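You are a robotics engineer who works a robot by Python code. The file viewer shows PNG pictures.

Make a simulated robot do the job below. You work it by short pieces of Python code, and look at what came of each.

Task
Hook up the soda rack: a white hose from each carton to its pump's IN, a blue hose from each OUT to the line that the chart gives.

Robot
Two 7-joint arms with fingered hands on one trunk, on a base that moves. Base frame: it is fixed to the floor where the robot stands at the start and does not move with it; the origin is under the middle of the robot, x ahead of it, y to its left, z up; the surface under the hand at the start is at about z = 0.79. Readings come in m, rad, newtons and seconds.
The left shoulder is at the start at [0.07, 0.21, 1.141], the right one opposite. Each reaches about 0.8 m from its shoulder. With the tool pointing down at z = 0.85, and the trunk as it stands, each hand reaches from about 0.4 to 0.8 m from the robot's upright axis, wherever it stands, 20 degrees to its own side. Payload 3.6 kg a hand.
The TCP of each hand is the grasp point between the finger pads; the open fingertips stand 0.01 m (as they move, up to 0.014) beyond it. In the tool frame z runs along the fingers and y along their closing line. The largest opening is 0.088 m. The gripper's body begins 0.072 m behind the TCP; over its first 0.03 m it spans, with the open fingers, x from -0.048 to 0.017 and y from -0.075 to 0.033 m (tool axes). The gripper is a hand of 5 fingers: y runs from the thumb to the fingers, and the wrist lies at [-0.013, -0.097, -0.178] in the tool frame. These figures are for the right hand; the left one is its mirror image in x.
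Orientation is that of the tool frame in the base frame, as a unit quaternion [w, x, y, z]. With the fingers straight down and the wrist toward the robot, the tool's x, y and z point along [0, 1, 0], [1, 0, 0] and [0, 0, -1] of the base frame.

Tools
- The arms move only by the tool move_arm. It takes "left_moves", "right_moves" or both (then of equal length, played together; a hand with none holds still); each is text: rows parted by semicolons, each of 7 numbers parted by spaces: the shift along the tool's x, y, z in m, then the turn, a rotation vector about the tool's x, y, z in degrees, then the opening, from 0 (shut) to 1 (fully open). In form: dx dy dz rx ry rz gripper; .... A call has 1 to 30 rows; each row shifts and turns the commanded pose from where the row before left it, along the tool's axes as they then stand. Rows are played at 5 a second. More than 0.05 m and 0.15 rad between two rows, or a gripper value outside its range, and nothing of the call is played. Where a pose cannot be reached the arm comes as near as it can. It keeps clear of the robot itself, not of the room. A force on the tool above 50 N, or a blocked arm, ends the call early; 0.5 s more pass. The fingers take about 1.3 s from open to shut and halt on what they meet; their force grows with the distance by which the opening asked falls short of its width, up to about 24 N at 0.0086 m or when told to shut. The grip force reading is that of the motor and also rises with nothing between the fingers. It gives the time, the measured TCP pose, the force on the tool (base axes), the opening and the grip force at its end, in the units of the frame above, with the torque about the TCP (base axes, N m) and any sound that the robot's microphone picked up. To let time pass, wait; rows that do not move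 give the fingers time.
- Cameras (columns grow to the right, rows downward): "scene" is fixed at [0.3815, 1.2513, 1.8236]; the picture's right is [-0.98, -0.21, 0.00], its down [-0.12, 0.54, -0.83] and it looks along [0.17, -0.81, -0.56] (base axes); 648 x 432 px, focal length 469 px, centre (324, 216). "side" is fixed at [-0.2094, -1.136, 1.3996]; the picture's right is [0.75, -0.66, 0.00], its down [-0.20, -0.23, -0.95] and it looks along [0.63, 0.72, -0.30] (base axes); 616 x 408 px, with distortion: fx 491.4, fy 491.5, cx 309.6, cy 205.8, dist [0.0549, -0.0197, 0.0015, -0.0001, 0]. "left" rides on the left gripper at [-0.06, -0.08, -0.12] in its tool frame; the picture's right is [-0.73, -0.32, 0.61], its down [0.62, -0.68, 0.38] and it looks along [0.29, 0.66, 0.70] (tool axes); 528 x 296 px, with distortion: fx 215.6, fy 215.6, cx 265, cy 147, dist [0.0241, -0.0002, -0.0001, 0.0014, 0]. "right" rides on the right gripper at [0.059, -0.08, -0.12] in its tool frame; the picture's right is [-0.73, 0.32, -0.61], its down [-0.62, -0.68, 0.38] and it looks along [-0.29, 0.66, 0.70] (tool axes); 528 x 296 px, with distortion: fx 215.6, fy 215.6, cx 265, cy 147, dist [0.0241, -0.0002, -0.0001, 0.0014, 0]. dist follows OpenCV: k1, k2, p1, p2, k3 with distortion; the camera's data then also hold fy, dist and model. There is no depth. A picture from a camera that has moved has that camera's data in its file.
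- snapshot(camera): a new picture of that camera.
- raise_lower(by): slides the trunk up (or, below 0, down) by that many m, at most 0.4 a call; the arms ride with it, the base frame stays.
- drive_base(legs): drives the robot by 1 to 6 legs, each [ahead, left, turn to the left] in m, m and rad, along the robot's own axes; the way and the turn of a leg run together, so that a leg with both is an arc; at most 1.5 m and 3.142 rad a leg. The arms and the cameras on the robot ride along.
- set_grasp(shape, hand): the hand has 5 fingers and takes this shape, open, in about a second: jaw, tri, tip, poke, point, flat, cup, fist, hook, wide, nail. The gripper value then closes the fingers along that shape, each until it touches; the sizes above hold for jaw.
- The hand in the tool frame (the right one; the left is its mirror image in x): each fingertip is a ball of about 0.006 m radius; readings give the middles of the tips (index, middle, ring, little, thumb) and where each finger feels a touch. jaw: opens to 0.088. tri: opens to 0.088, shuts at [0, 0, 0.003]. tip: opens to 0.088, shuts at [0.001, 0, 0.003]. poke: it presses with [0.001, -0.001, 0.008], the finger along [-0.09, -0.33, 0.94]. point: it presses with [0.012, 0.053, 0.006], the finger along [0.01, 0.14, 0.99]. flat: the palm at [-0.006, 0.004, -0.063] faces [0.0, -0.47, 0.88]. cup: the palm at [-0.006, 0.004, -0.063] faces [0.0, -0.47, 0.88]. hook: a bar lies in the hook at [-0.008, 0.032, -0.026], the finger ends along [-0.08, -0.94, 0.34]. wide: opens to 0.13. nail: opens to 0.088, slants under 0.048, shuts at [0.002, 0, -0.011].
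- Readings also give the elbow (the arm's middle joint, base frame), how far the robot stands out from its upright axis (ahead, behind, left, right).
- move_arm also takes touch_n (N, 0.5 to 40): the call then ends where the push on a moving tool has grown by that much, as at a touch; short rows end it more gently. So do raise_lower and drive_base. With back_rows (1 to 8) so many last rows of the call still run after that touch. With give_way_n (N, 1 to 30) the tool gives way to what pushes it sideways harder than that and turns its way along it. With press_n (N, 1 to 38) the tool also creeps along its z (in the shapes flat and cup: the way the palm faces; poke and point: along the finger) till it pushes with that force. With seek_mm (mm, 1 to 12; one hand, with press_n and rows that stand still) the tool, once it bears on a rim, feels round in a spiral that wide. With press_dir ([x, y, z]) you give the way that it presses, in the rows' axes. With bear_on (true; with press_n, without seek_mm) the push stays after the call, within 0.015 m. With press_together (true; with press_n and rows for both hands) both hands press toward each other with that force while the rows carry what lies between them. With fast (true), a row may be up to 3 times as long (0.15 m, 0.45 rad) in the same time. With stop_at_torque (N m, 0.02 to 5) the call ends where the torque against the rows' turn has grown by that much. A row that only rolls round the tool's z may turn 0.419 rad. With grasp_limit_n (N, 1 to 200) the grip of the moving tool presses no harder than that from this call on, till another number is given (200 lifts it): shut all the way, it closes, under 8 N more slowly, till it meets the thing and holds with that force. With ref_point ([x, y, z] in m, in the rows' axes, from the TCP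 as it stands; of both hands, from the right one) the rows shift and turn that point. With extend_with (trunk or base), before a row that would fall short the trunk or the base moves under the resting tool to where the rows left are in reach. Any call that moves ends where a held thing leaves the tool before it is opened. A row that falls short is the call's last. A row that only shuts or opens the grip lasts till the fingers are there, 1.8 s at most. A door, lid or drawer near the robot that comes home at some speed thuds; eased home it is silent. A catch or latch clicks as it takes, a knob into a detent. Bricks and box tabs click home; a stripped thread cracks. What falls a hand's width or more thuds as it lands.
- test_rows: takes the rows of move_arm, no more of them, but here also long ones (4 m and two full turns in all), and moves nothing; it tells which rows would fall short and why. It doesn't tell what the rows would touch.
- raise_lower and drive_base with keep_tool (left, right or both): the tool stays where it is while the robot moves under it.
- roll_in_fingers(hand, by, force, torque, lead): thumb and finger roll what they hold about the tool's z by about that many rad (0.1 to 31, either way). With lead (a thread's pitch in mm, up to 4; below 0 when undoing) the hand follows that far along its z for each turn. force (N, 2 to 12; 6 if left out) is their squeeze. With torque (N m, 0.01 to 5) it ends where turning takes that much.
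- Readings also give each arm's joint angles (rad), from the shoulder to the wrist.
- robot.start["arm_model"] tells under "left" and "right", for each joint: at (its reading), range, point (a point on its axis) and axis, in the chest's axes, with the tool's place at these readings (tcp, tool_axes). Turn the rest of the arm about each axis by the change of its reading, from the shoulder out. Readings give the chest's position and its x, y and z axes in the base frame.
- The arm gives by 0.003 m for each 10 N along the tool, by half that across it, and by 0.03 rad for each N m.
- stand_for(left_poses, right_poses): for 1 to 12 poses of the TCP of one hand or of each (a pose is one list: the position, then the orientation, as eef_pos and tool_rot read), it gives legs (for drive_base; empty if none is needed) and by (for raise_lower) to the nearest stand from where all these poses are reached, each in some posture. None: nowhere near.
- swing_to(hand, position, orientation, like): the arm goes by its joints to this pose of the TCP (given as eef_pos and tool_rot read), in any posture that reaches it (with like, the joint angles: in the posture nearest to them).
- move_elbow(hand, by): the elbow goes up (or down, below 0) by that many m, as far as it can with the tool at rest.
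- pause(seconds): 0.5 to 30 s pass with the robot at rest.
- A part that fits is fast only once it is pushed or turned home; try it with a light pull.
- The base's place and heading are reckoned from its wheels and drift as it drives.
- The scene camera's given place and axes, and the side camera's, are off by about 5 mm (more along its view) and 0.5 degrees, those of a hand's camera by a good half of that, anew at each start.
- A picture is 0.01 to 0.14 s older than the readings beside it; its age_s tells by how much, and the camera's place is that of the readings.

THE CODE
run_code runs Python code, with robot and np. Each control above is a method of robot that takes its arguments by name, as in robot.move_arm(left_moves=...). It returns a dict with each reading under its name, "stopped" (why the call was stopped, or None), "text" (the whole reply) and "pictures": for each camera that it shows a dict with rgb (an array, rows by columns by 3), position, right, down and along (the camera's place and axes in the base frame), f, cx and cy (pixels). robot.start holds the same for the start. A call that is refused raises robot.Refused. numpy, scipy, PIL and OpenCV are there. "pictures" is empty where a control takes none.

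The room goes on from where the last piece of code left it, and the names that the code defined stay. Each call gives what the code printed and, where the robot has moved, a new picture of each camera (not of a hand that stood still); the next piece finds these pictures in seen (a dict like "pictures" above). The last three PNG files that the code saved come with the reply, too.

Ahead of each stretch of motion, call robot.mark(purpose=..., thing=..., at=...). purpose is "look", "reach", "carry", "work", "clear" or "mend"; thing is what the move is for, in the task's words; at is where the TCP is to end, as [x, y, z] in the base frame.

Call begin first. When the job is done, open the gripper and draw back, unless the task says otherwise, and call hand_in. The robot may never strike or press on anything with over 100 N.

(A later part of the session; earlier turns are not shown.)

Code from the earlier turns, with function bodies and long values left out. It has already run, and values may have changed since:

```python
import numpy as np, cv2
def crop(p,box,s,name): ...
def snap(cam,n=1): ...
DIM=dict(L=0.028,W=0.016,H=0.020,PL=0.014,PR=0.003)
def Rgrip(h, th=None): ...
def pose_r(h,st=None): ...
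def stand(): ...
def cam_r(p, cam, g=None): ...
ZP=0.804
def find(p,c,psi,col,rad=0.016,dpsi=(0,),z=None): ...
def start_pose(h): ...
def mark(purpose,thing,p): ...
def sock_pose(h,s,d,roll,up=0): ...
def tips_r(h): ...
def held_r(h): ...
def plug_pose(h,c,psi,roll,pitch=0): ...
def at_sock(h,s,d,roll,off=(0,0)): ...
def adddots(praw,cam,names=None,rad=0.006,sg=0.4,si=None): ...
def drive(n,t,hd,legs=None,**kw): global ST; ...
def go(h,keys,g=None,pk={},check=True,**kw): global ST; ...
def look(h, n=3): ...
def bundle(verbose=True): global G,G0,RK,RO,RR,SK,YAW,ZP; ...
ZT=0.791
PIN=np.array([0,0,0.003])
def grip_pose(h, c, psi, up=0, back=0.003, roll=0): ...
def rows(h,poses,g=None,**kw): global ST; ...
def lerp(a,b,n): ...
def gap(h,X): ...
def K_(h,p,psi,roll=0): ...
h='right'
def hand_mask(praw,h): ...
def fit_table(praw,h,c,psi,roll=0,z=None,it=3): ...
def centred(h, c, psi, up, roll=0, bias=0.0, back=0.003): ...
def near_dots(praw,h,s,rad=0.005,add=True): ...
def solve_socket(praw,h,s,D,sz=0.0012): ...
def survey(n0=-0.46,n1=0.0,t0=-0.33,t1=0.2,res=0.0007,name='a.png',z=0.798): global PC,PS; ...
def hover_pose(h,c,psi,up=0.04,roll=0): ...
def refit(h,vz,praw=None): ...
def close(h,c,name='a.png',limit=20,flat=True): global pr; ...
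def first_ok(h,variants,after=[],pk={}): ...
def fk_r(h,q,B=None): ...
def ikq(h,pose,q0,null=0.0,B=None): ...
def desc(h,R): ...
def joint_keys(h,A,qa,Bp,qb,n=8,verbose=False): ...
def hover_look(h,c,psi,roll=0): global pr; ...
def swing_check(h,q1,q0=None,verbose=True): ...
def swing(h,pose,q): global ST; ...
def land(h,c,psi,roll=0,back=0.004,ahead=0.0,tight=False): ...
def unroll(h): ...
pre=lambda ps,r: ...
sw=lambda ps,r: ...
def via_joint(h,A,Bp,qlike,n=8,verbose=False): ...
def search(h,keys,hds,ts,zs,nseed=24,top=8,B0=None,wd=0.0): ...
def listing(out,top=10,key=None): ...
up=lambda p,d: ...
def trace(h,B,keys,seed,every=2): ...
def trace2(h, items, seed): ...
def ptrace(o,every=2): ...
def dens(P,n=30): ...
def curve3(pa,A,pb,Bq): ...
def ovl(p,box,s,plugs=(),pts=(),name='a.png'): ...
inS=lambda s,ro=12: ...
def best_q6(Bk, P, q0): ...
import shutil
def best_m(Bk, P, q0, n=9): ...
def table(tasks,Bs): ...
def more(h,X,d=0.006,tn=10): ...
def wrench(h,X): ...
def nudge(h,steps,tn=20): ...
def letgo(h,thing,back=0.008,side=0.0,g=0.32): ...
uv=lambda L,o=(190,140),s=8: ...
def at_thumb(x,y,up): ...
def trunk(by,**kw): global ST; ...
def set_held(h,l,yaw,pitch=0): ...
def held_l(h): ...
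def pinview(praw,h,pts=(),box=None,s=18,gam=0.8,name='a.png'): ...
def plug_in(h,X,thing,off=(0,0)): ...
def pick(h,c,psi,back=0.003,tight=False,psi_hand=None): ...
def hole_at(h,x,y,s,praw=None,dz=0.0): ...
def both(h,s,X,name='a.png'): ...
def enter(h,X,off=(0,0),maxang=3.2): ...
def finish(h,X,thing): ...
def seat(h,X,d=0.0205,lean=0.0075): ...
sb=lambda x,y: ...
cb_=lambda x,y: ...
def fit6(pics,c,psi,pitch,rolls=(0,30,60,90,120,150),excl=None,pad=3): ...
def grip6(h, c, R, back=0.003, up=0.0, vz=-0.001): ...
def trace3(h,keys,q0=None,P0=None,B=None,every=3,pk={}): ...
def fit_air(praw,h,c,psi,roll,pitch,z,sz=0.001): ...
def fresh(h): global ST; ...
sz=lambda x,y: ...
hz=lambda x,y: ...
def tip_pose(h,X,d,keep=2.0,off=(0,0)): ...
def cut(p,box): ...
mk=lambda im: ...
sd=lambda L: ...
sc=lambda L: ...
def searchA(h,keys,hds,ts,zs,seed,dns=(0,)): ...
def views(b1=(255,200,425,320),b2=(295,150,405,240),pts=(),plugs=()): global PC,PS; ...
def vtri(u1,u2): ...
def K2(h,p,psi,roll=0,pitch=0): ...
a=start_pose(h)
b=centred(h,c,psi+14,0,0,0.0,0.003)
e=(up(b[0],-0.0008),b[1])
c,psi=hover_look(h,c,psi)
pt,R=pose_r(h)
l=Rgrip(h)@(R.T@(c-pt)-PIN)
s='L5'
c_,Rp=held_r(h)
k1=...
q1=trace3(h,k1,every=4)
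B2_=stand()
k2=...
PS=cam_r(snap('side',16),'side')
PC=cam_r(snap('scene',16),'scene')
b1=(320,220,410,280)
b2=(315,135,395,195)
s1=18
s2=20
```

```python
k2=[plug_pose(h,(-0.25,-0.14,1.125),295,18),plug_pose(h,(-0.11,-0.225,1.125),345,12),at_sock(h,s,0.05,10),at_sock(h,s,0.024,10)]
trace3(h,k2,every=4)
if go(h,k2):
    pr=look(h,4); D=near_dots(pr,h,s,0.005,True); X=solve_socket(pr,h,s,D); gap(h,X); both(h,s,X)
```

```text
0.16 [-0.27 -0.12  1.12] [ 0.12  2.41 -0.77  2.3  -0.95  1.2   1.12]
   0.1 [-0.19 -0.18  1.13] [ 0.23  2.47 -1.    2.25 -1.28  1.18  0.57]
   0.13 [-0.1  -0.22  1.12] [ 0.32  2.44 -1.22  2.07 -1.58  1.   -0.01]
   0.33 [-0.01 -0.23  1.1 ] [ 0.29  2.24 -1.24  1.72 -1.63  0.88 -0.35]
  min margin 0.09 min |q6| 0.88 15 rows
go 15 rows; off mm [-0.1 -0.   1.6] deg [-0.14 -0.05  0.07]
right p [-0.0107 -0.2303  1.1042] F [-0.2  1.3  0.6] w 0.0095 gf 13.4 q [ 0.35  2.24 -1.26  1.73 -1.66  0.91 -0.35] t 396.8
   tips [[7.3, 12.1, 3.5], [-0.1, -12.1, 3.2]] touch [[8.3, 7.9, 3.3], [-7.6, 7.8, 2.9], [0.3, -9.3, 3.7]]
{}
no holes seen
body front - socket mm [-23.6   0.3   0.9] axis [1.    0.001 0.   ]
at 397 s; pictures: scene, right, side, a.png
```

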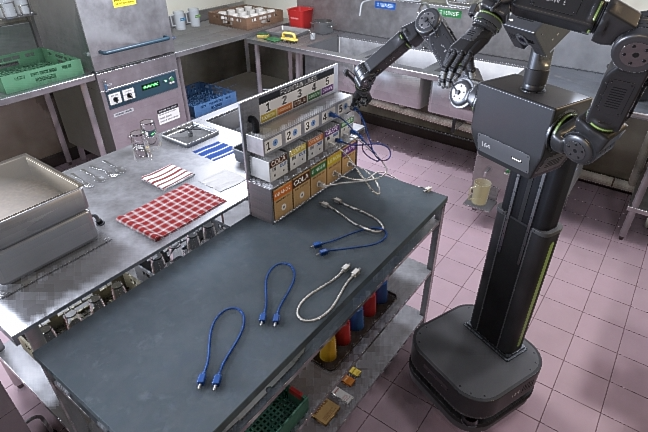

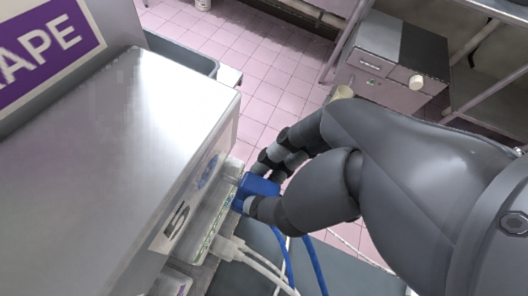

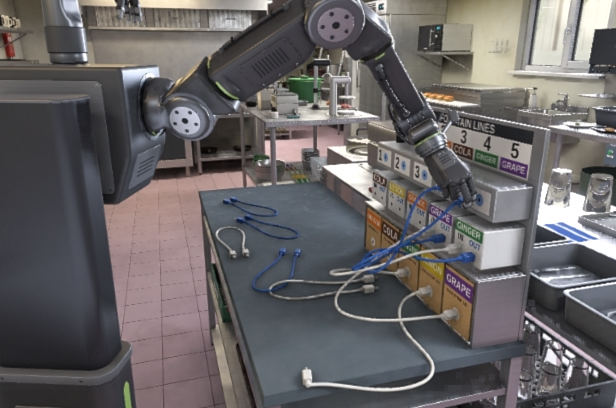

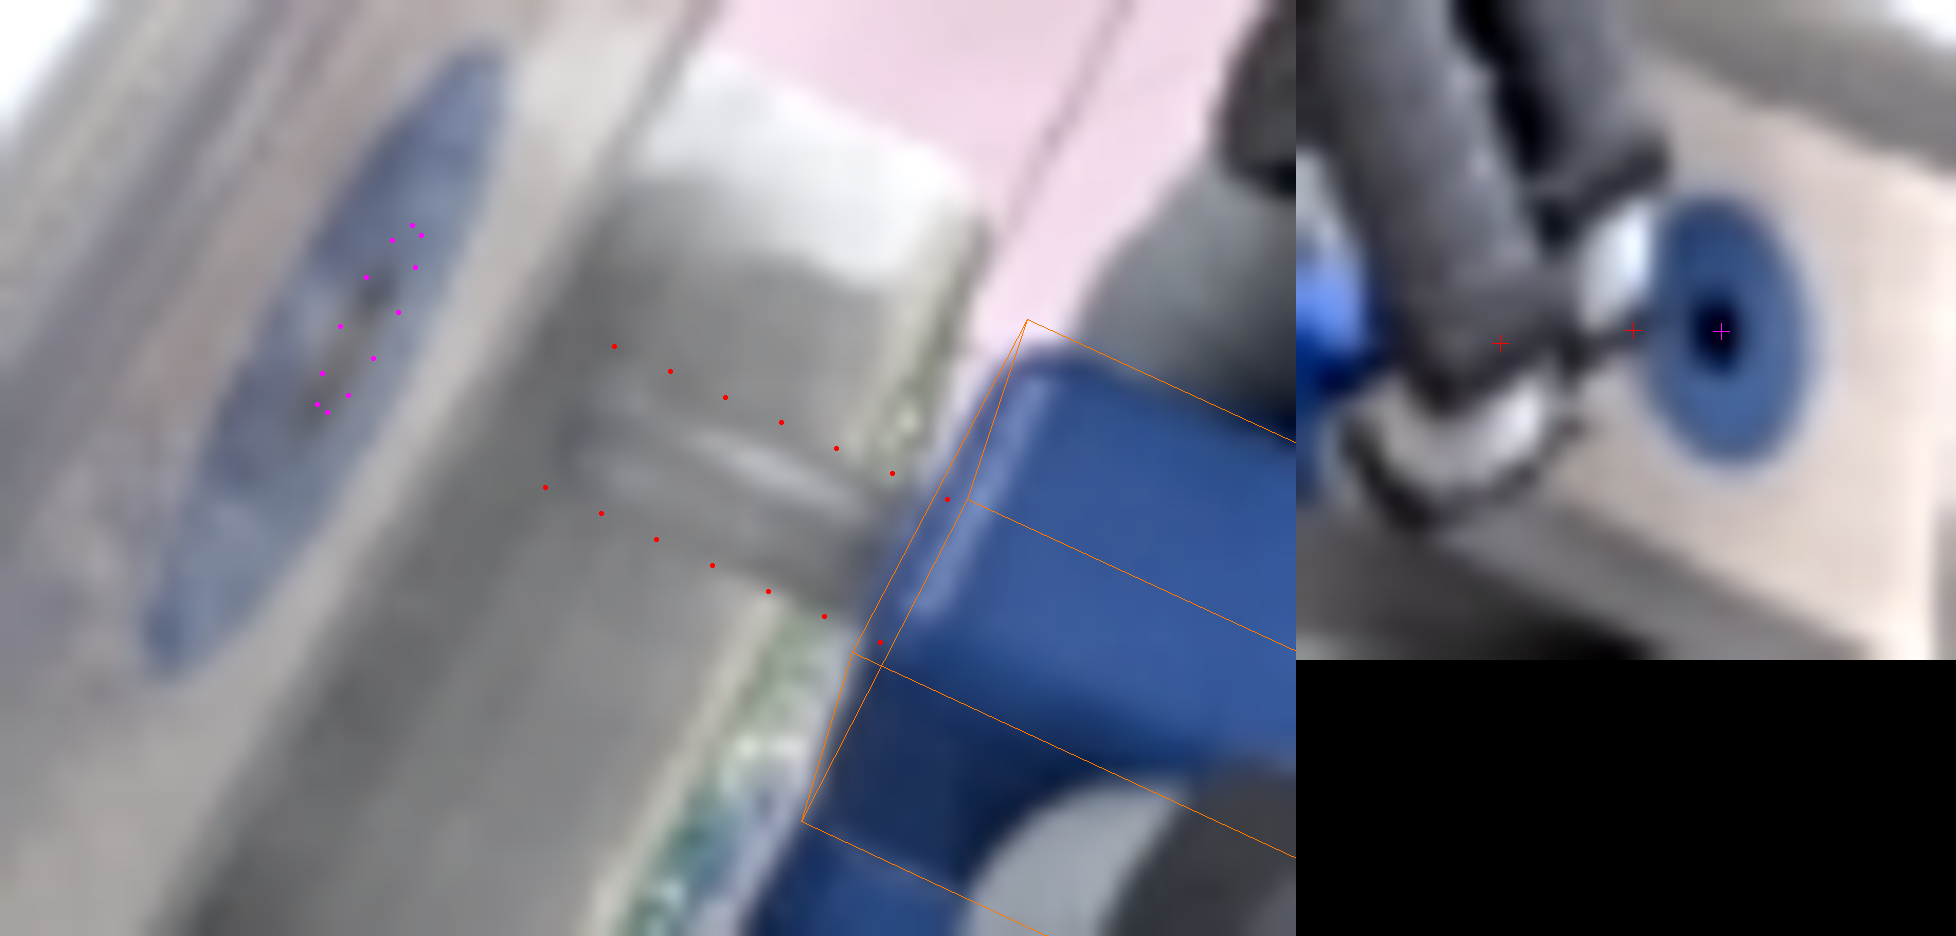

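```python
X=hole_at(h,345,355,s); set_held(h,(0.4,0.8,-0.9),0.4); gap(h,X)
r=plug_in(h,X,'blue hose plug into line 5 (GRAPE)'); print(r)
```

```text
socket - model [0.1 1.7 0. ]
body front - socket mm [-23.7  -0.8   1. ] axis [1.    0.022 0.004]
right p [ 0.0033 -0.23    1.1027] F [-3.1 -0.  -0.2] w 0.0101 gf 20.0 q [ 0.34  2.21 -1.24  1.66 -1.65  0.92 -0.39] t 398.8
   tips [[6.8, 10.4, 2.8], [-1.0, -12.5, 2.9]] touch [[7.6, 8.1, 2.7], [-8.6, 7.7, 3.4], [-1.7, -10.1, 2.5]]
body front - socket mm [-10.2  -0.8   0.2] axis [1.    0.026 0.004]
   F [-3.1 -0.  -0.2] M about pin [-0.008  0.001  0.003] False
right p [ 0.0183 -0.2266  1.1061] F [-14.2  -8.7   2. ] w 0.0105 gf 24.4 q [ 0.32  2.15 -1.19  1.57 -1.62  0.96 -0.45] t 401.0
   tips [[1.4, 13.5, 3.8], [-3.6, -10.9, 1.6]] touch [[1.9, 10.0, 3.6], [-9.4, 9.7, 3.5], [-4.0, -7.1, 1.6]]
  EXTRA: ['heard: snap']
body front - socket mm [4.9 2.4 3.6] axis [1.    0.02  0.003]
   F [-14.2  -8.7   2. ] M about pin [-0.058 -0.027  0.028] True
right p [ 0.0159 -0.2285  1.1034] F [-5.2  0.6 -2.1] w 0.0281 gf 0.0 q [ 0.33  2.17 -1.22  1.6  -1.62  0.94 -0.44] t 402.7
   tips [[5.7, 19.7, 2.8], [0.3, -21.2, 3.4]] touch [[9.1, 21.1, 10.4]]
True
at 403 s; pictures: scene, right, side
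```

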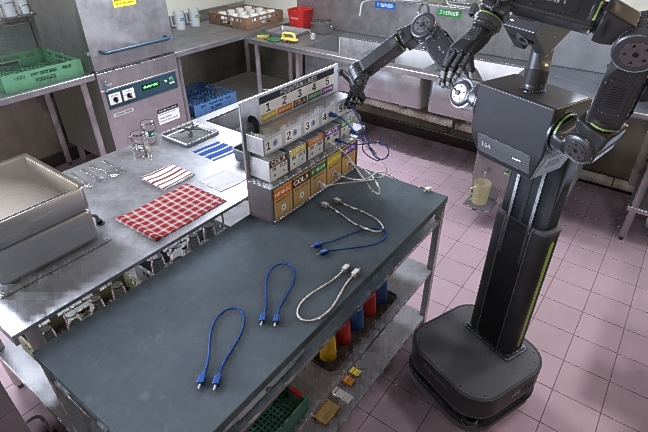

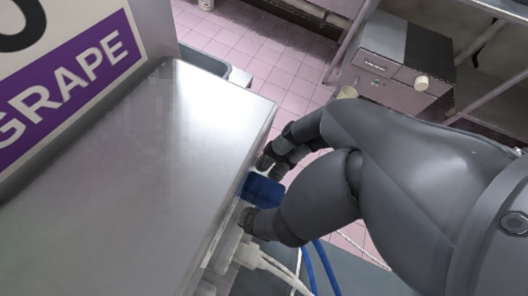

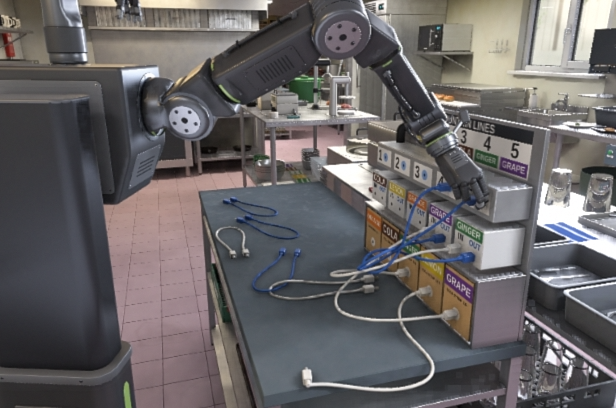

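```python
DIM['PR']=0.0038
survey(-0.46,0.02,-0.05,0.65,0.0008)
for nm,c0 in (('W4a',(-0.085,0.075,ZP)),('W4b',(-0.085,0.015,ZP))):
    print(nm,find(PS,np.array(c0),0,'white',0.014,(-15,0,15)),find(PC,np.array(c0),0,'white',0.014,(-15,0,15)))
qA=[-0.3,2.0,-0.7,1.8,-1.6,1.0,0.2]; qW=[-0.5,2.0,-0.3,2.0,-0.8,1.0,1.4]
tasks={'W4a':(grip_pose(h,(-0.085,0.075,ZP),0),qA),'W4b':(grip_pose(h,(-0.05,0.03,ZP),0),qA),'C2':(sock_pose(h,'C2',0,10),qA),'C1':(sock_pose(h,'C1',0,10),qA),'W5':(grip_pose(h,(-0.373,0.345,ZP),270),qW),'I1':(sock_pose(h,'I1',0,10),qA),'I2':(sock_pose(h,'I2',0,10),qA),'I3':(sock_pose(h,'I3',0,10),qA)}
table(tasks,[np.array([-0.75,t,1.185,z]) for z in (1.17,1.21,1.25) for t in (0.2,0.24,0.28,0.32)])
```

```text
W4a (array([-0.0468,  0.1109,  0.7982]), np.float64(33.685283002285445), np.float64(33.37326627828826), np.float32(0.3621274)) (array([-0.0517,  0.0578,  0.7982]), np.float64(3.5141055687929974), np.float64(10.437423740308759), np.float32(0.0))
W4b (array([-0.064 ,  0.0081,  0.7982]), np.float64(-9.84604324758024), np.float64(3.0319245960042824), np.float32(4.8608537e-17)) (array([-0.0213, -0.038 ,  0.7982]), np.float64(73.10342912993828), np.float64(18.9192903073523), np.float32(0.0))
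                           W4a    W4b     C2     C1     W5     I1     I2     I3
[-0.75  0.2  67.9   1.17]   0.51   0.65   0.63   0.43   0.12   0.33   0.35   0.30
[-0.75  0.24 67.9   1.17]   0.62   0.70   0.64   0.49   0.09   0.34   0.34   0.29
[-0.75  0.28 67.9   1.17]   0.64   0.71   0.63   0.58   0.08   0.35   0.32   0.29
[-0.75  0.32 67.9   1.17]   0.57   0.68   0.62   0.63   0.18   0.34   0.30   0.31
[-0.75  0.2  67.9   1.21]   0.45   0.60   0.64   0.20   0.17   0.38   0.44   0.39
[-0.75  0.24 67.9   1.21]   0.57   0.73   0.72   0.41   0.16   0.41   0.42   0.38
[-0.75  0.28 67.9   1.21]   0.61   0.70   0.74   0.54   0.16   0.43   0.40   0.38
[-0.75  0.32 67.9   1.21]   0.54   0.67   0.73   0.67   0.19   0.44   0.38   0.41
[-0.75  0.2  67.9   1.25]   0.37   0.54   0.58   0.21   0.22   0.40   0.51   0.48
[-0.75  0.24 67.9   1.25]   0.51   0.68   0.73   0.30   0.22   0.45   0.52   0.47
[-0.75  0.28 67.9   1.25]   0.58   0.68   0.84   0.45   0.22   0.50   0.50   0.48
[-0.75  0.32 67.9   1.25]   0.54   0.68   0.85   0.61   0.25   0.50   0.48   0.51
at 403 s; pictures: a.png
```

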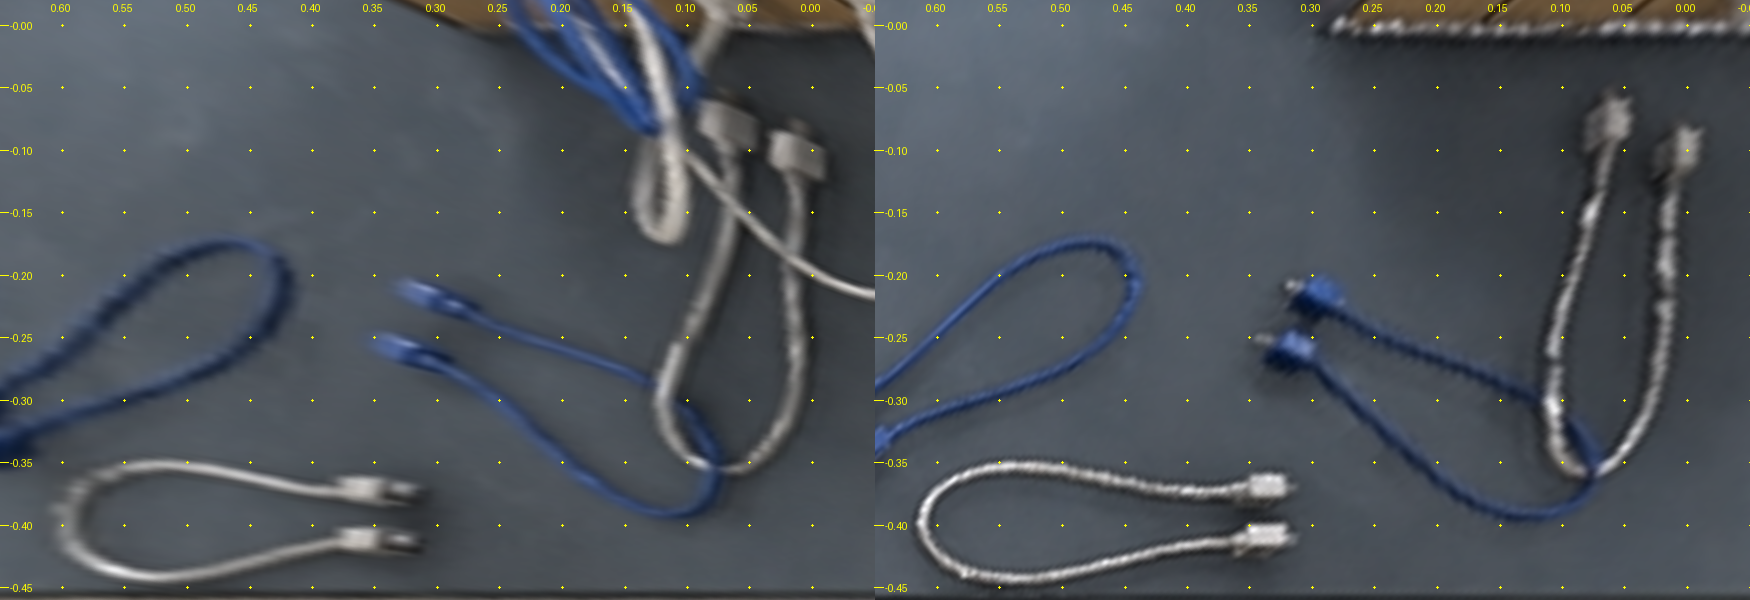

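```python
c=np.array([-0.078,0.062,ZP]); psi=-5.0
mark('reach','white hose plug for the COLA carton',grip_pose(h,c,psi)[0])
a=start_pose(h); b=(a[0]+[-0.02,0,0.035],a[1])
ok=go(h,[b,K_(h,(-0.115,-0.235,1.17),357,5)])
if ok:
    drive(-0.75,0.27,stand()[2]); trunk(1.21-stand()[3])
    pr=look(h,4); adddots(pr,h,['I1','O1','I2','O2','I3','O3','L1','L2','L3','C1','C2'],0.012); bundle(); crop(pr,(0,0,528,296),3,'a.png')
```

```text
go 5 rows; off mm [-1.4 -0.7 -0.3] deg [ 0.   -0.35  0.12]
right p [-0.1177 -0.2359  1.1724] F [-0.4 -0.3  0.1] w 0.028 gf 0.1 q [ 0.5   2.56 -1.22  2.17 -1.7   1.15 -0.21] t 405.0
drove [[0.342, 0.139, 0.0]] stand [-0.747  0.275  1.179  1.297] None
right p [-0.1179  0.1349  1.0856] F [ 0.5  0.1 -0.7] w 0.028 gf 0.0 q [ 0.5   2.56 -1.22  2.17 -1.7   1.15 -0.21] t 409.6
[-0.747  0.275  1.179  1.21 ]
{'O1': ([2.1, 3.0], 1.5), 'I2': ([2.8, 2.6], 1.6), 'O2': ([3.5, 2.3], 1.1), 'I3': ([3.8, 2.1], 1.1), 'O3': ([4.2, 1.8], 0.7), 'L2': ([2.4, 0.4], 1.3), 'L3': ([2.7, 0.1], 1.2), 'C1': ([1.5, 6.9], 0.5), 'C2': ([3.3, 5.6], 0.3)}
rack [ 0.112   0.8376  0.9834  1.0992  0.0129  0.0278  0.025  -0.0001 -0.0051] ZP 0.7982 G [ 0.7619 -0.4255 -0.4469] [0.0013 0.0013 0.0035]
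left [ 0.0023  0.0015 -0.003   0.003  -0.0082 -0.0009] [0.0023 0.0024 0.0022 0.0033 0.0031 0.0025]
right [-0.0009 -0.0005  0.0058  0.0034  0.0007 -0.0047] [0.0005 0.0006 0.0009 0.0016 0.0018 0.0019]
rms [0.5, 0.4, 0.1, 0.6, 0.3, 0.1, 0.2, 0.2]
at 410 s; pictures: scene, right, left, side, a.png
```

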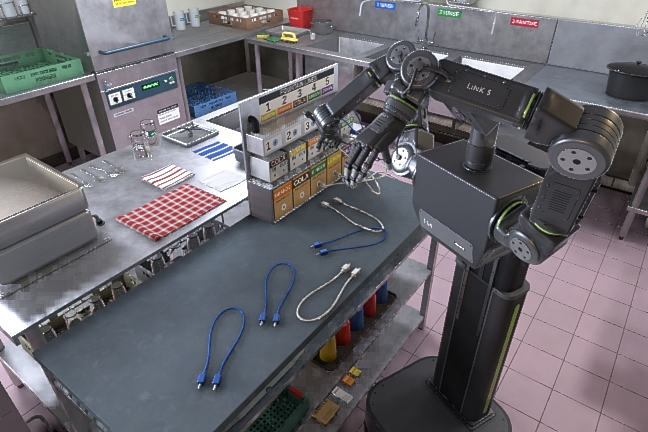

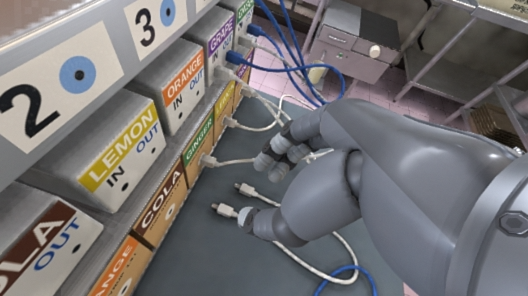

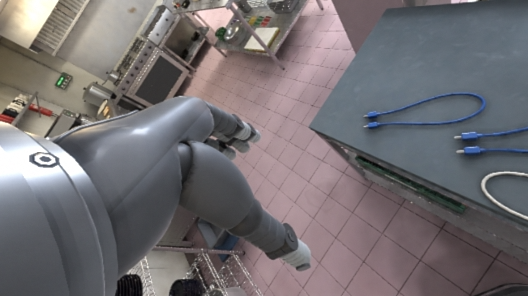

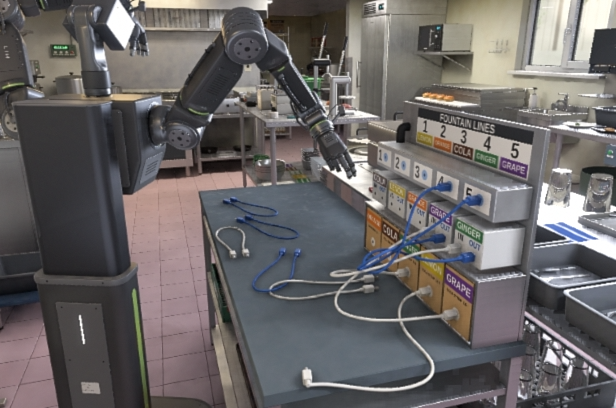

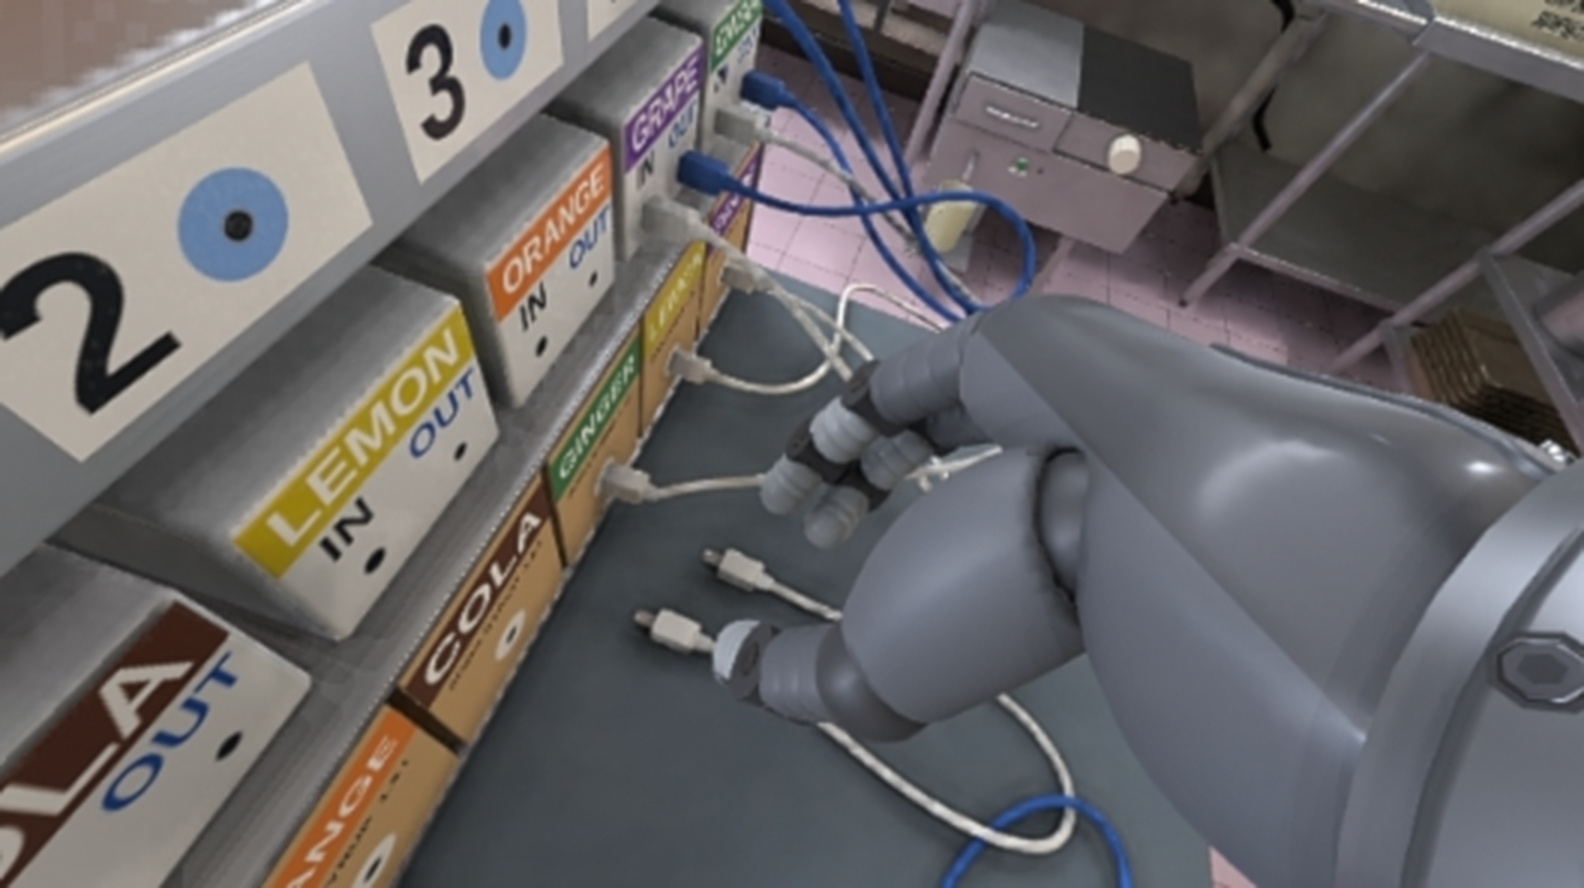

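```python
c,psi=fit_table(pr,h,c,psi); print(c,psi); cb,psb=fit_table(pr,h,np.array([-0.102,0.008,ZP]),-5); print(cb,psb)
if go(h,[hover_pose(h,c,psi,0.09),hover_pose(h,c,psi,0.035)],g=0.3):
    c,psi=hover_look(h,c,psi)
```

```text
table fit shift mm [-1.9  4.3 -0.2] psi -1.7 e 7.9
[-0.0799  0.0663  0.798 ] -1.6856764425649842
table fit shift mm [-3.1  3.2 -0.2] psi -5.0 e 8.6
[-0.1051  0.0112  0.798 ] -5.009455539467876
go 7 rows; off mm [3.8 0.8 1.1] deg [-0.03  0.04  0.15]
right p [-0.0799  0.0819  0.8368] F [ 1.  -0.1  0.9] w 0.0268 gf 0.2 q [ 0.36  1.86 -1.61  1.74 -2.2   0.91  0.26] t 412.1
table fit shift mm [-1.4 -0.1  0. ] psi -2.5 e 10.0
[-0.0813  0.0662  0.798 ] -2.5 [ 18.8  19.5 -19.7]
at 412 s; pictures: scene, right, side, a.png
```

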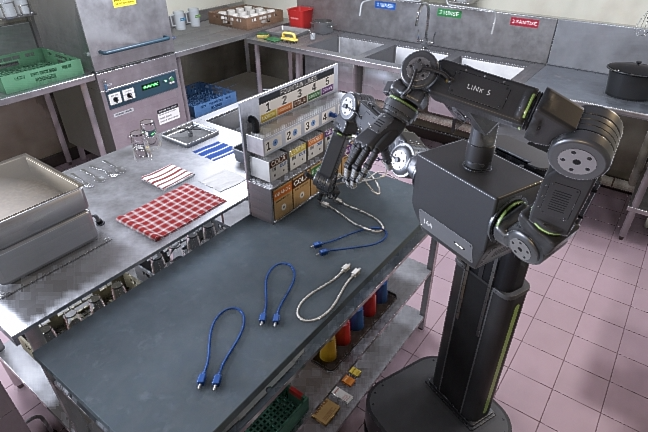

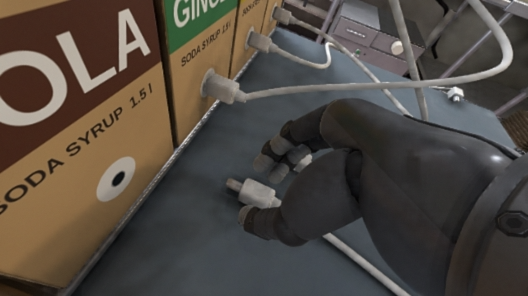

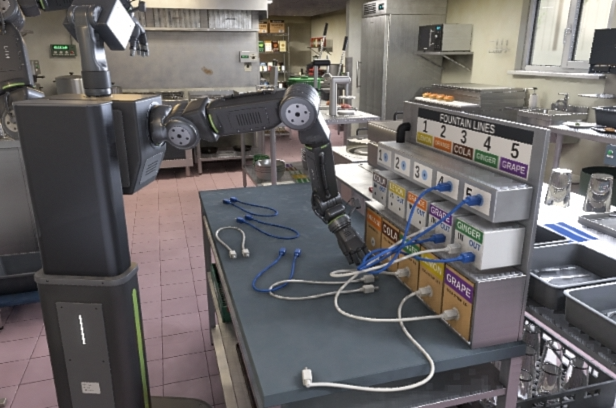

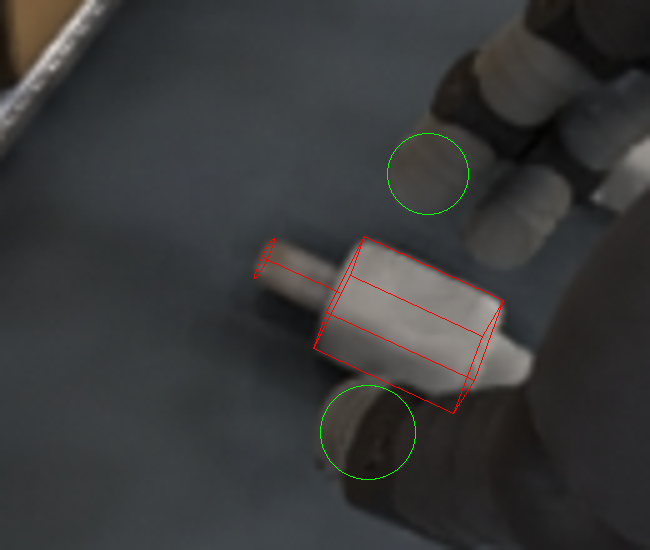

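```python
if pick(h,c,psi):
    print(held_l(h)); s='C2'; c_,Rp=held_r(h)
    ks=[plug_pose(h,c_+[-0.002,0.012,0.022],0,3),plug_pose(h,(-0.062,0.108,0.838),0,9),at_sock(h,s,0.024,10)]
    mark('carry','white hose plug to the COLA carton',ks[-1][0])
    if go(h,ks,pk=dict(vs=0.025)):
        pr=look(h,4); D=near_dots(pr,h,s,0.005,True); X=solve_socket(pr,h,s,D); gap(h,X); both(h,s,X,'c.png')
```

```text
right p [-0.0857  0.0638  0.8034] F [0.5 1.  1.2] w 0.0259 gf 0.1 q [ 0.33  1.77 -1.67  1.65 -2.22  0.85  0.32] t 415.2
   tips [[6.9, 18.8, 3.3], [-0.3, -19.7, 3.2]] touch [[-10.9, 17.0, 9.0]]
  EXTRA: ["stopped in row 13 (right hand): the force on the tool changed by as much as was asked; the commanded pose now lies on the row's line, as far along as the tool got"]
   tips z [0.0123 0.0066 0.0094]
table fit shift mm [ 0.9 -0.8  0. ] psi -3.2 e 12.2
[-0.0804  0.0654  0.798 ] -3.2 [ 18.8  19.2 -19.7]
plug in grip axes [ 0.004   0.0018 -0.0028]
right p [-0.0854  0.0658  0.8026] F [-0.3 -0.1  1.2] w 0.0114 gf 14.1 q [ 0.33  1.77 -1.67  1.65 -2.23  0.85  0.33] t 417.0
   tips [[7.2, 11.2, 2.5], [0.2, -11.8, 1.4]] touch [[7.8, 7.9, 3.8], [-5.4, 7.5, 3.5], [0.4, -8.4, 2.0]]
from table [ 4.   0.4 -0.9]
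held: centre [ 3.4  0.6 -1. ] tip [30.9  0.  -1. ] roll/pitch/yaw [-3.4  0.  -1.2] change [-0.6  0.3 -0.  -3.4  0.  -1.2] e 11.0
(array([ 3.4,  0.6, -1. ]), array([-0. , -0. , -1.2]))
go 5 rows; off mm [ 0.7  0.2 -0.7] deg [ 0.08 -0.44 -0.06]
right p [-0.0412  0.1108  0.8404] F [-1.2  0.1  0. ] w 0.0114 gf 14.2 q [ 0.36  1.87 -1.57  1.64 -2.12  0.71  0.14] t 418.6
   tips [[6.2, 12.3, 3.1], [-0.6, -12.0, 2.2]] touch [[6.9, 7.7, 4.0], [-7.7, 8.2, 3.0], [0.1, -9.0, 1.8]]
{'C2': ([0.2, 0.6], 0.8)}
socket - model mm [ 0.2 -0.   0. ] res [0. 0.]
body front - socket mm [-23.2   0.6  -0.4] axis [ 1.    -0.001  0.006]
at 419 s; pictures: scene, right, side, b.png, a.png, c.png
```

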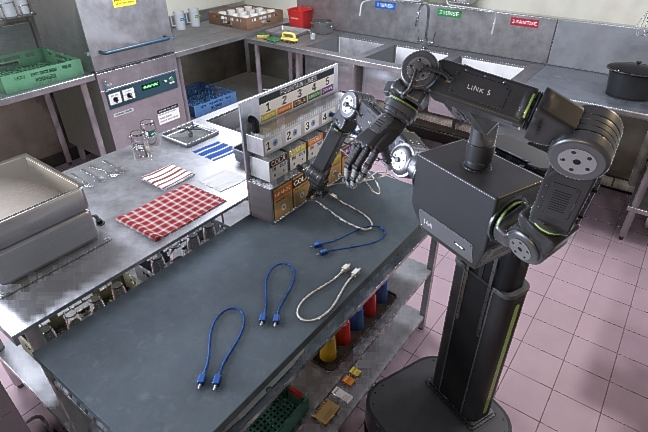

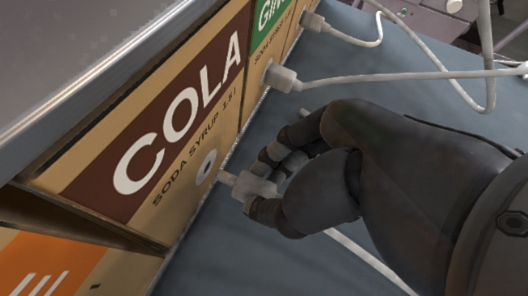

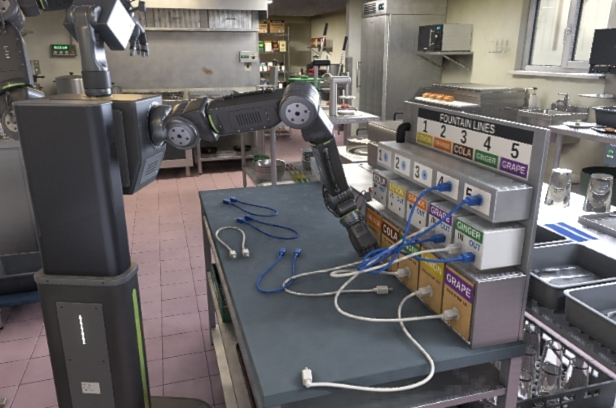

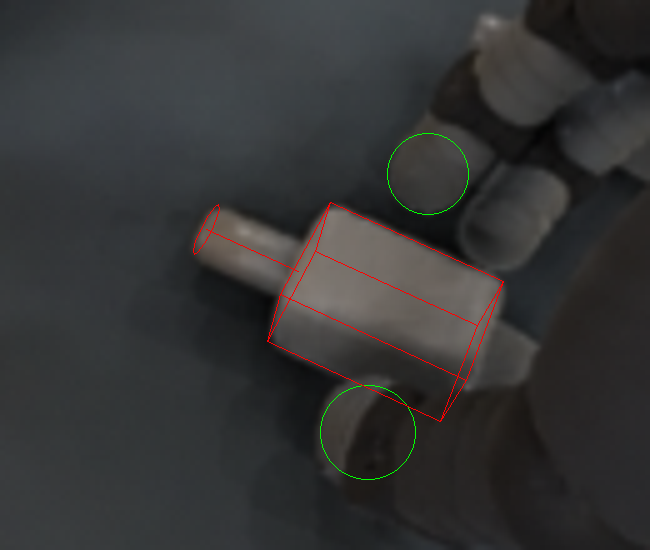

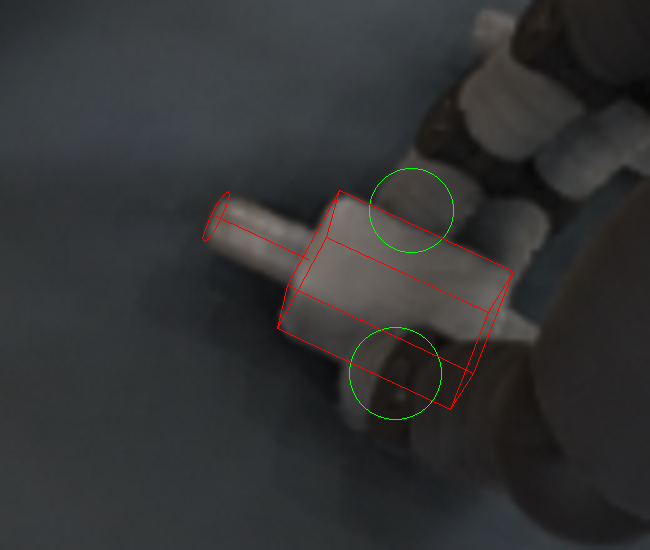

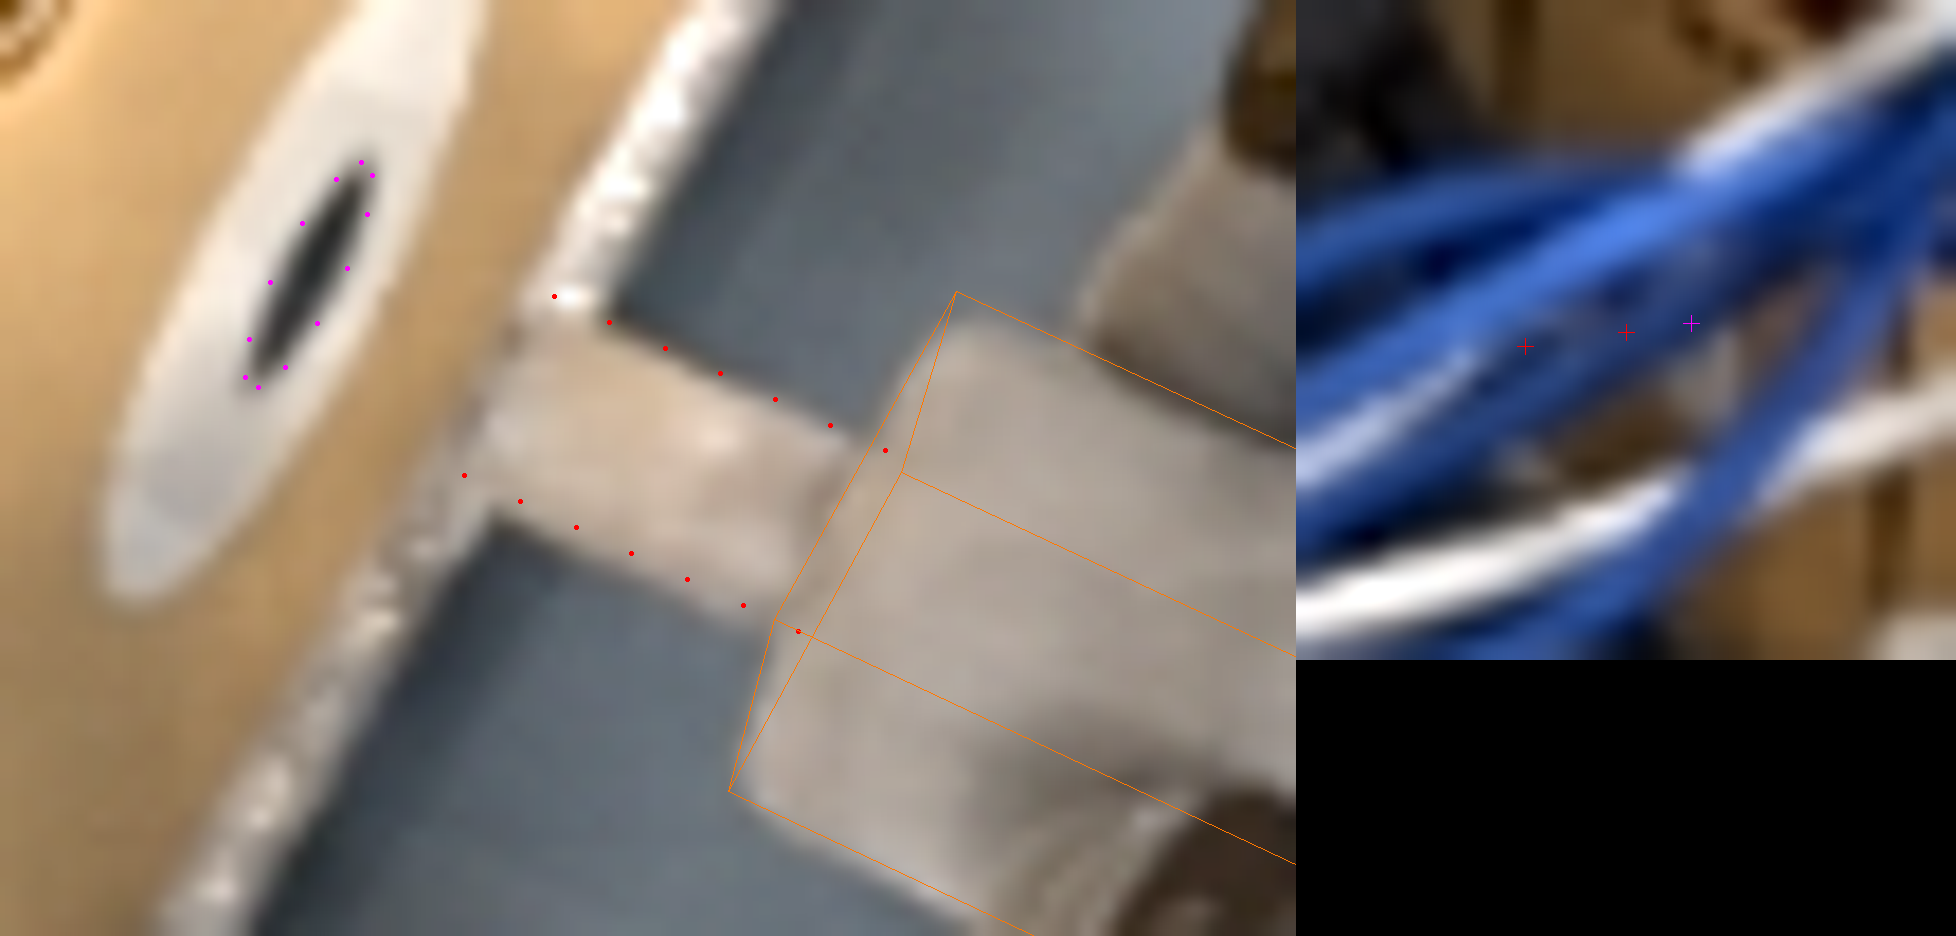

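```python
set_held(h,(3.3,1.0,-1.0),-1.2)
r=plug_in(h,X,'white hose plug into the COLA carton'); print(r)
```

```text
right p [-0.0267  0.11    0.8419] F [-3.1 -0.5 -0.4] w 0.0112 gf 20.3 q [ 0.36  1.86 -1.56  1.58 -2.06  0.7   0.06] t 420.6
   tips [[6.2, 11.0, 3.2], [-0.6, -12.0, 2.2]] touch [[6.9, 7.9, 3.3], [-7.5, 7.6, 3.3], [0.3, -9.4, 1.4]]
body front - socket mm [-9.1 -0.2  0.9] axis [ 1.    -0.001  0.005]
   F [-3.1 -0.5 -0.4] M about pin [ 0.016 -0.053  0.009] False
right p [-0.0123  0.113   0.844 ] F [-14.5  -8.7   2.8] w 0.0127 gf 23.8 q [ 0.36  1.82 -1.52  1.49 -1.98  0.72 -0.04] t 422.8
   tips [[5.2, 13.0, 3.8], [-4.0, -10.9, 0.7]] touch [[5.4, 10.3, 3.4], [-10.8, 9.9, 2.7], [-4.7, -7.1, 0.8]]
  EXTRA: ['heard: snap']
body front - socket mm [5.4 2.7 2.9] axis [ 1.    -0.004  0.002]
   F [-14.5  -8.7   2.8] M about pin [0.025 0.049 0.093] True
right p [-0.013   0.1102  0.8413] F [-0.1  0.7  0. ] w 0.0289 gf 0.0 q [ 0.36  1.83 -1.54  1.52 -2.01  0.7  -0.  ] t 424.5
True
at 425 s; pictures: scene, right, side
```

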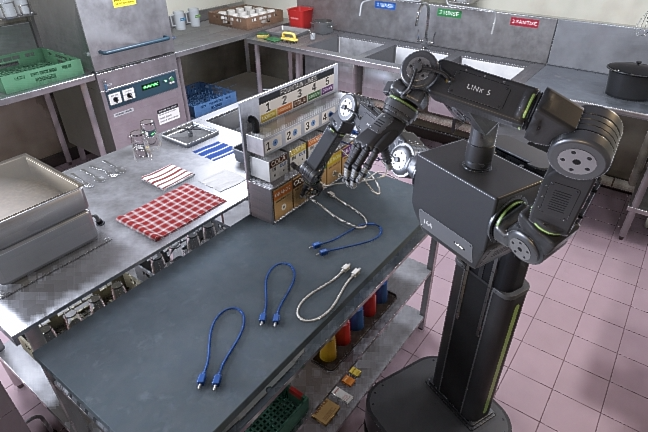

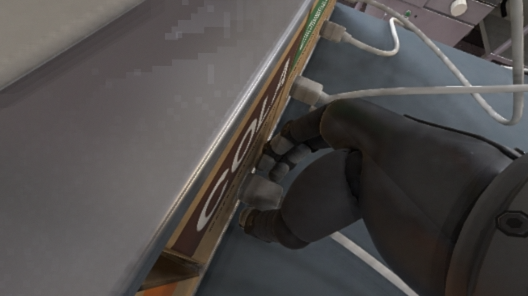

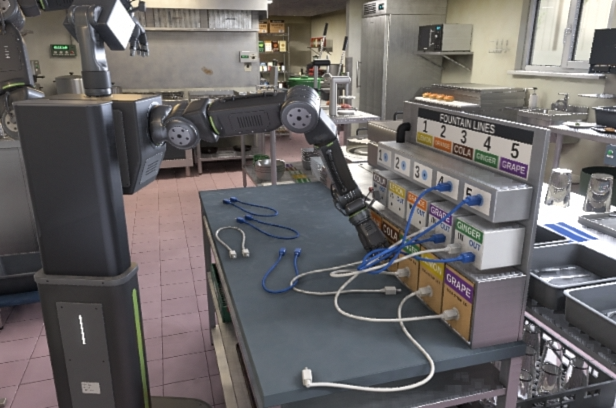

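```python
views((250,235,430,320),(290,170,400,265)); survey(-0.46,0.02,-0.15,0.5,0.0008,'c.png')
```

```text
scales (250, 235) 8 (290, 170) 12
at 425 s; pictures: a.png, b.png, c.png
```

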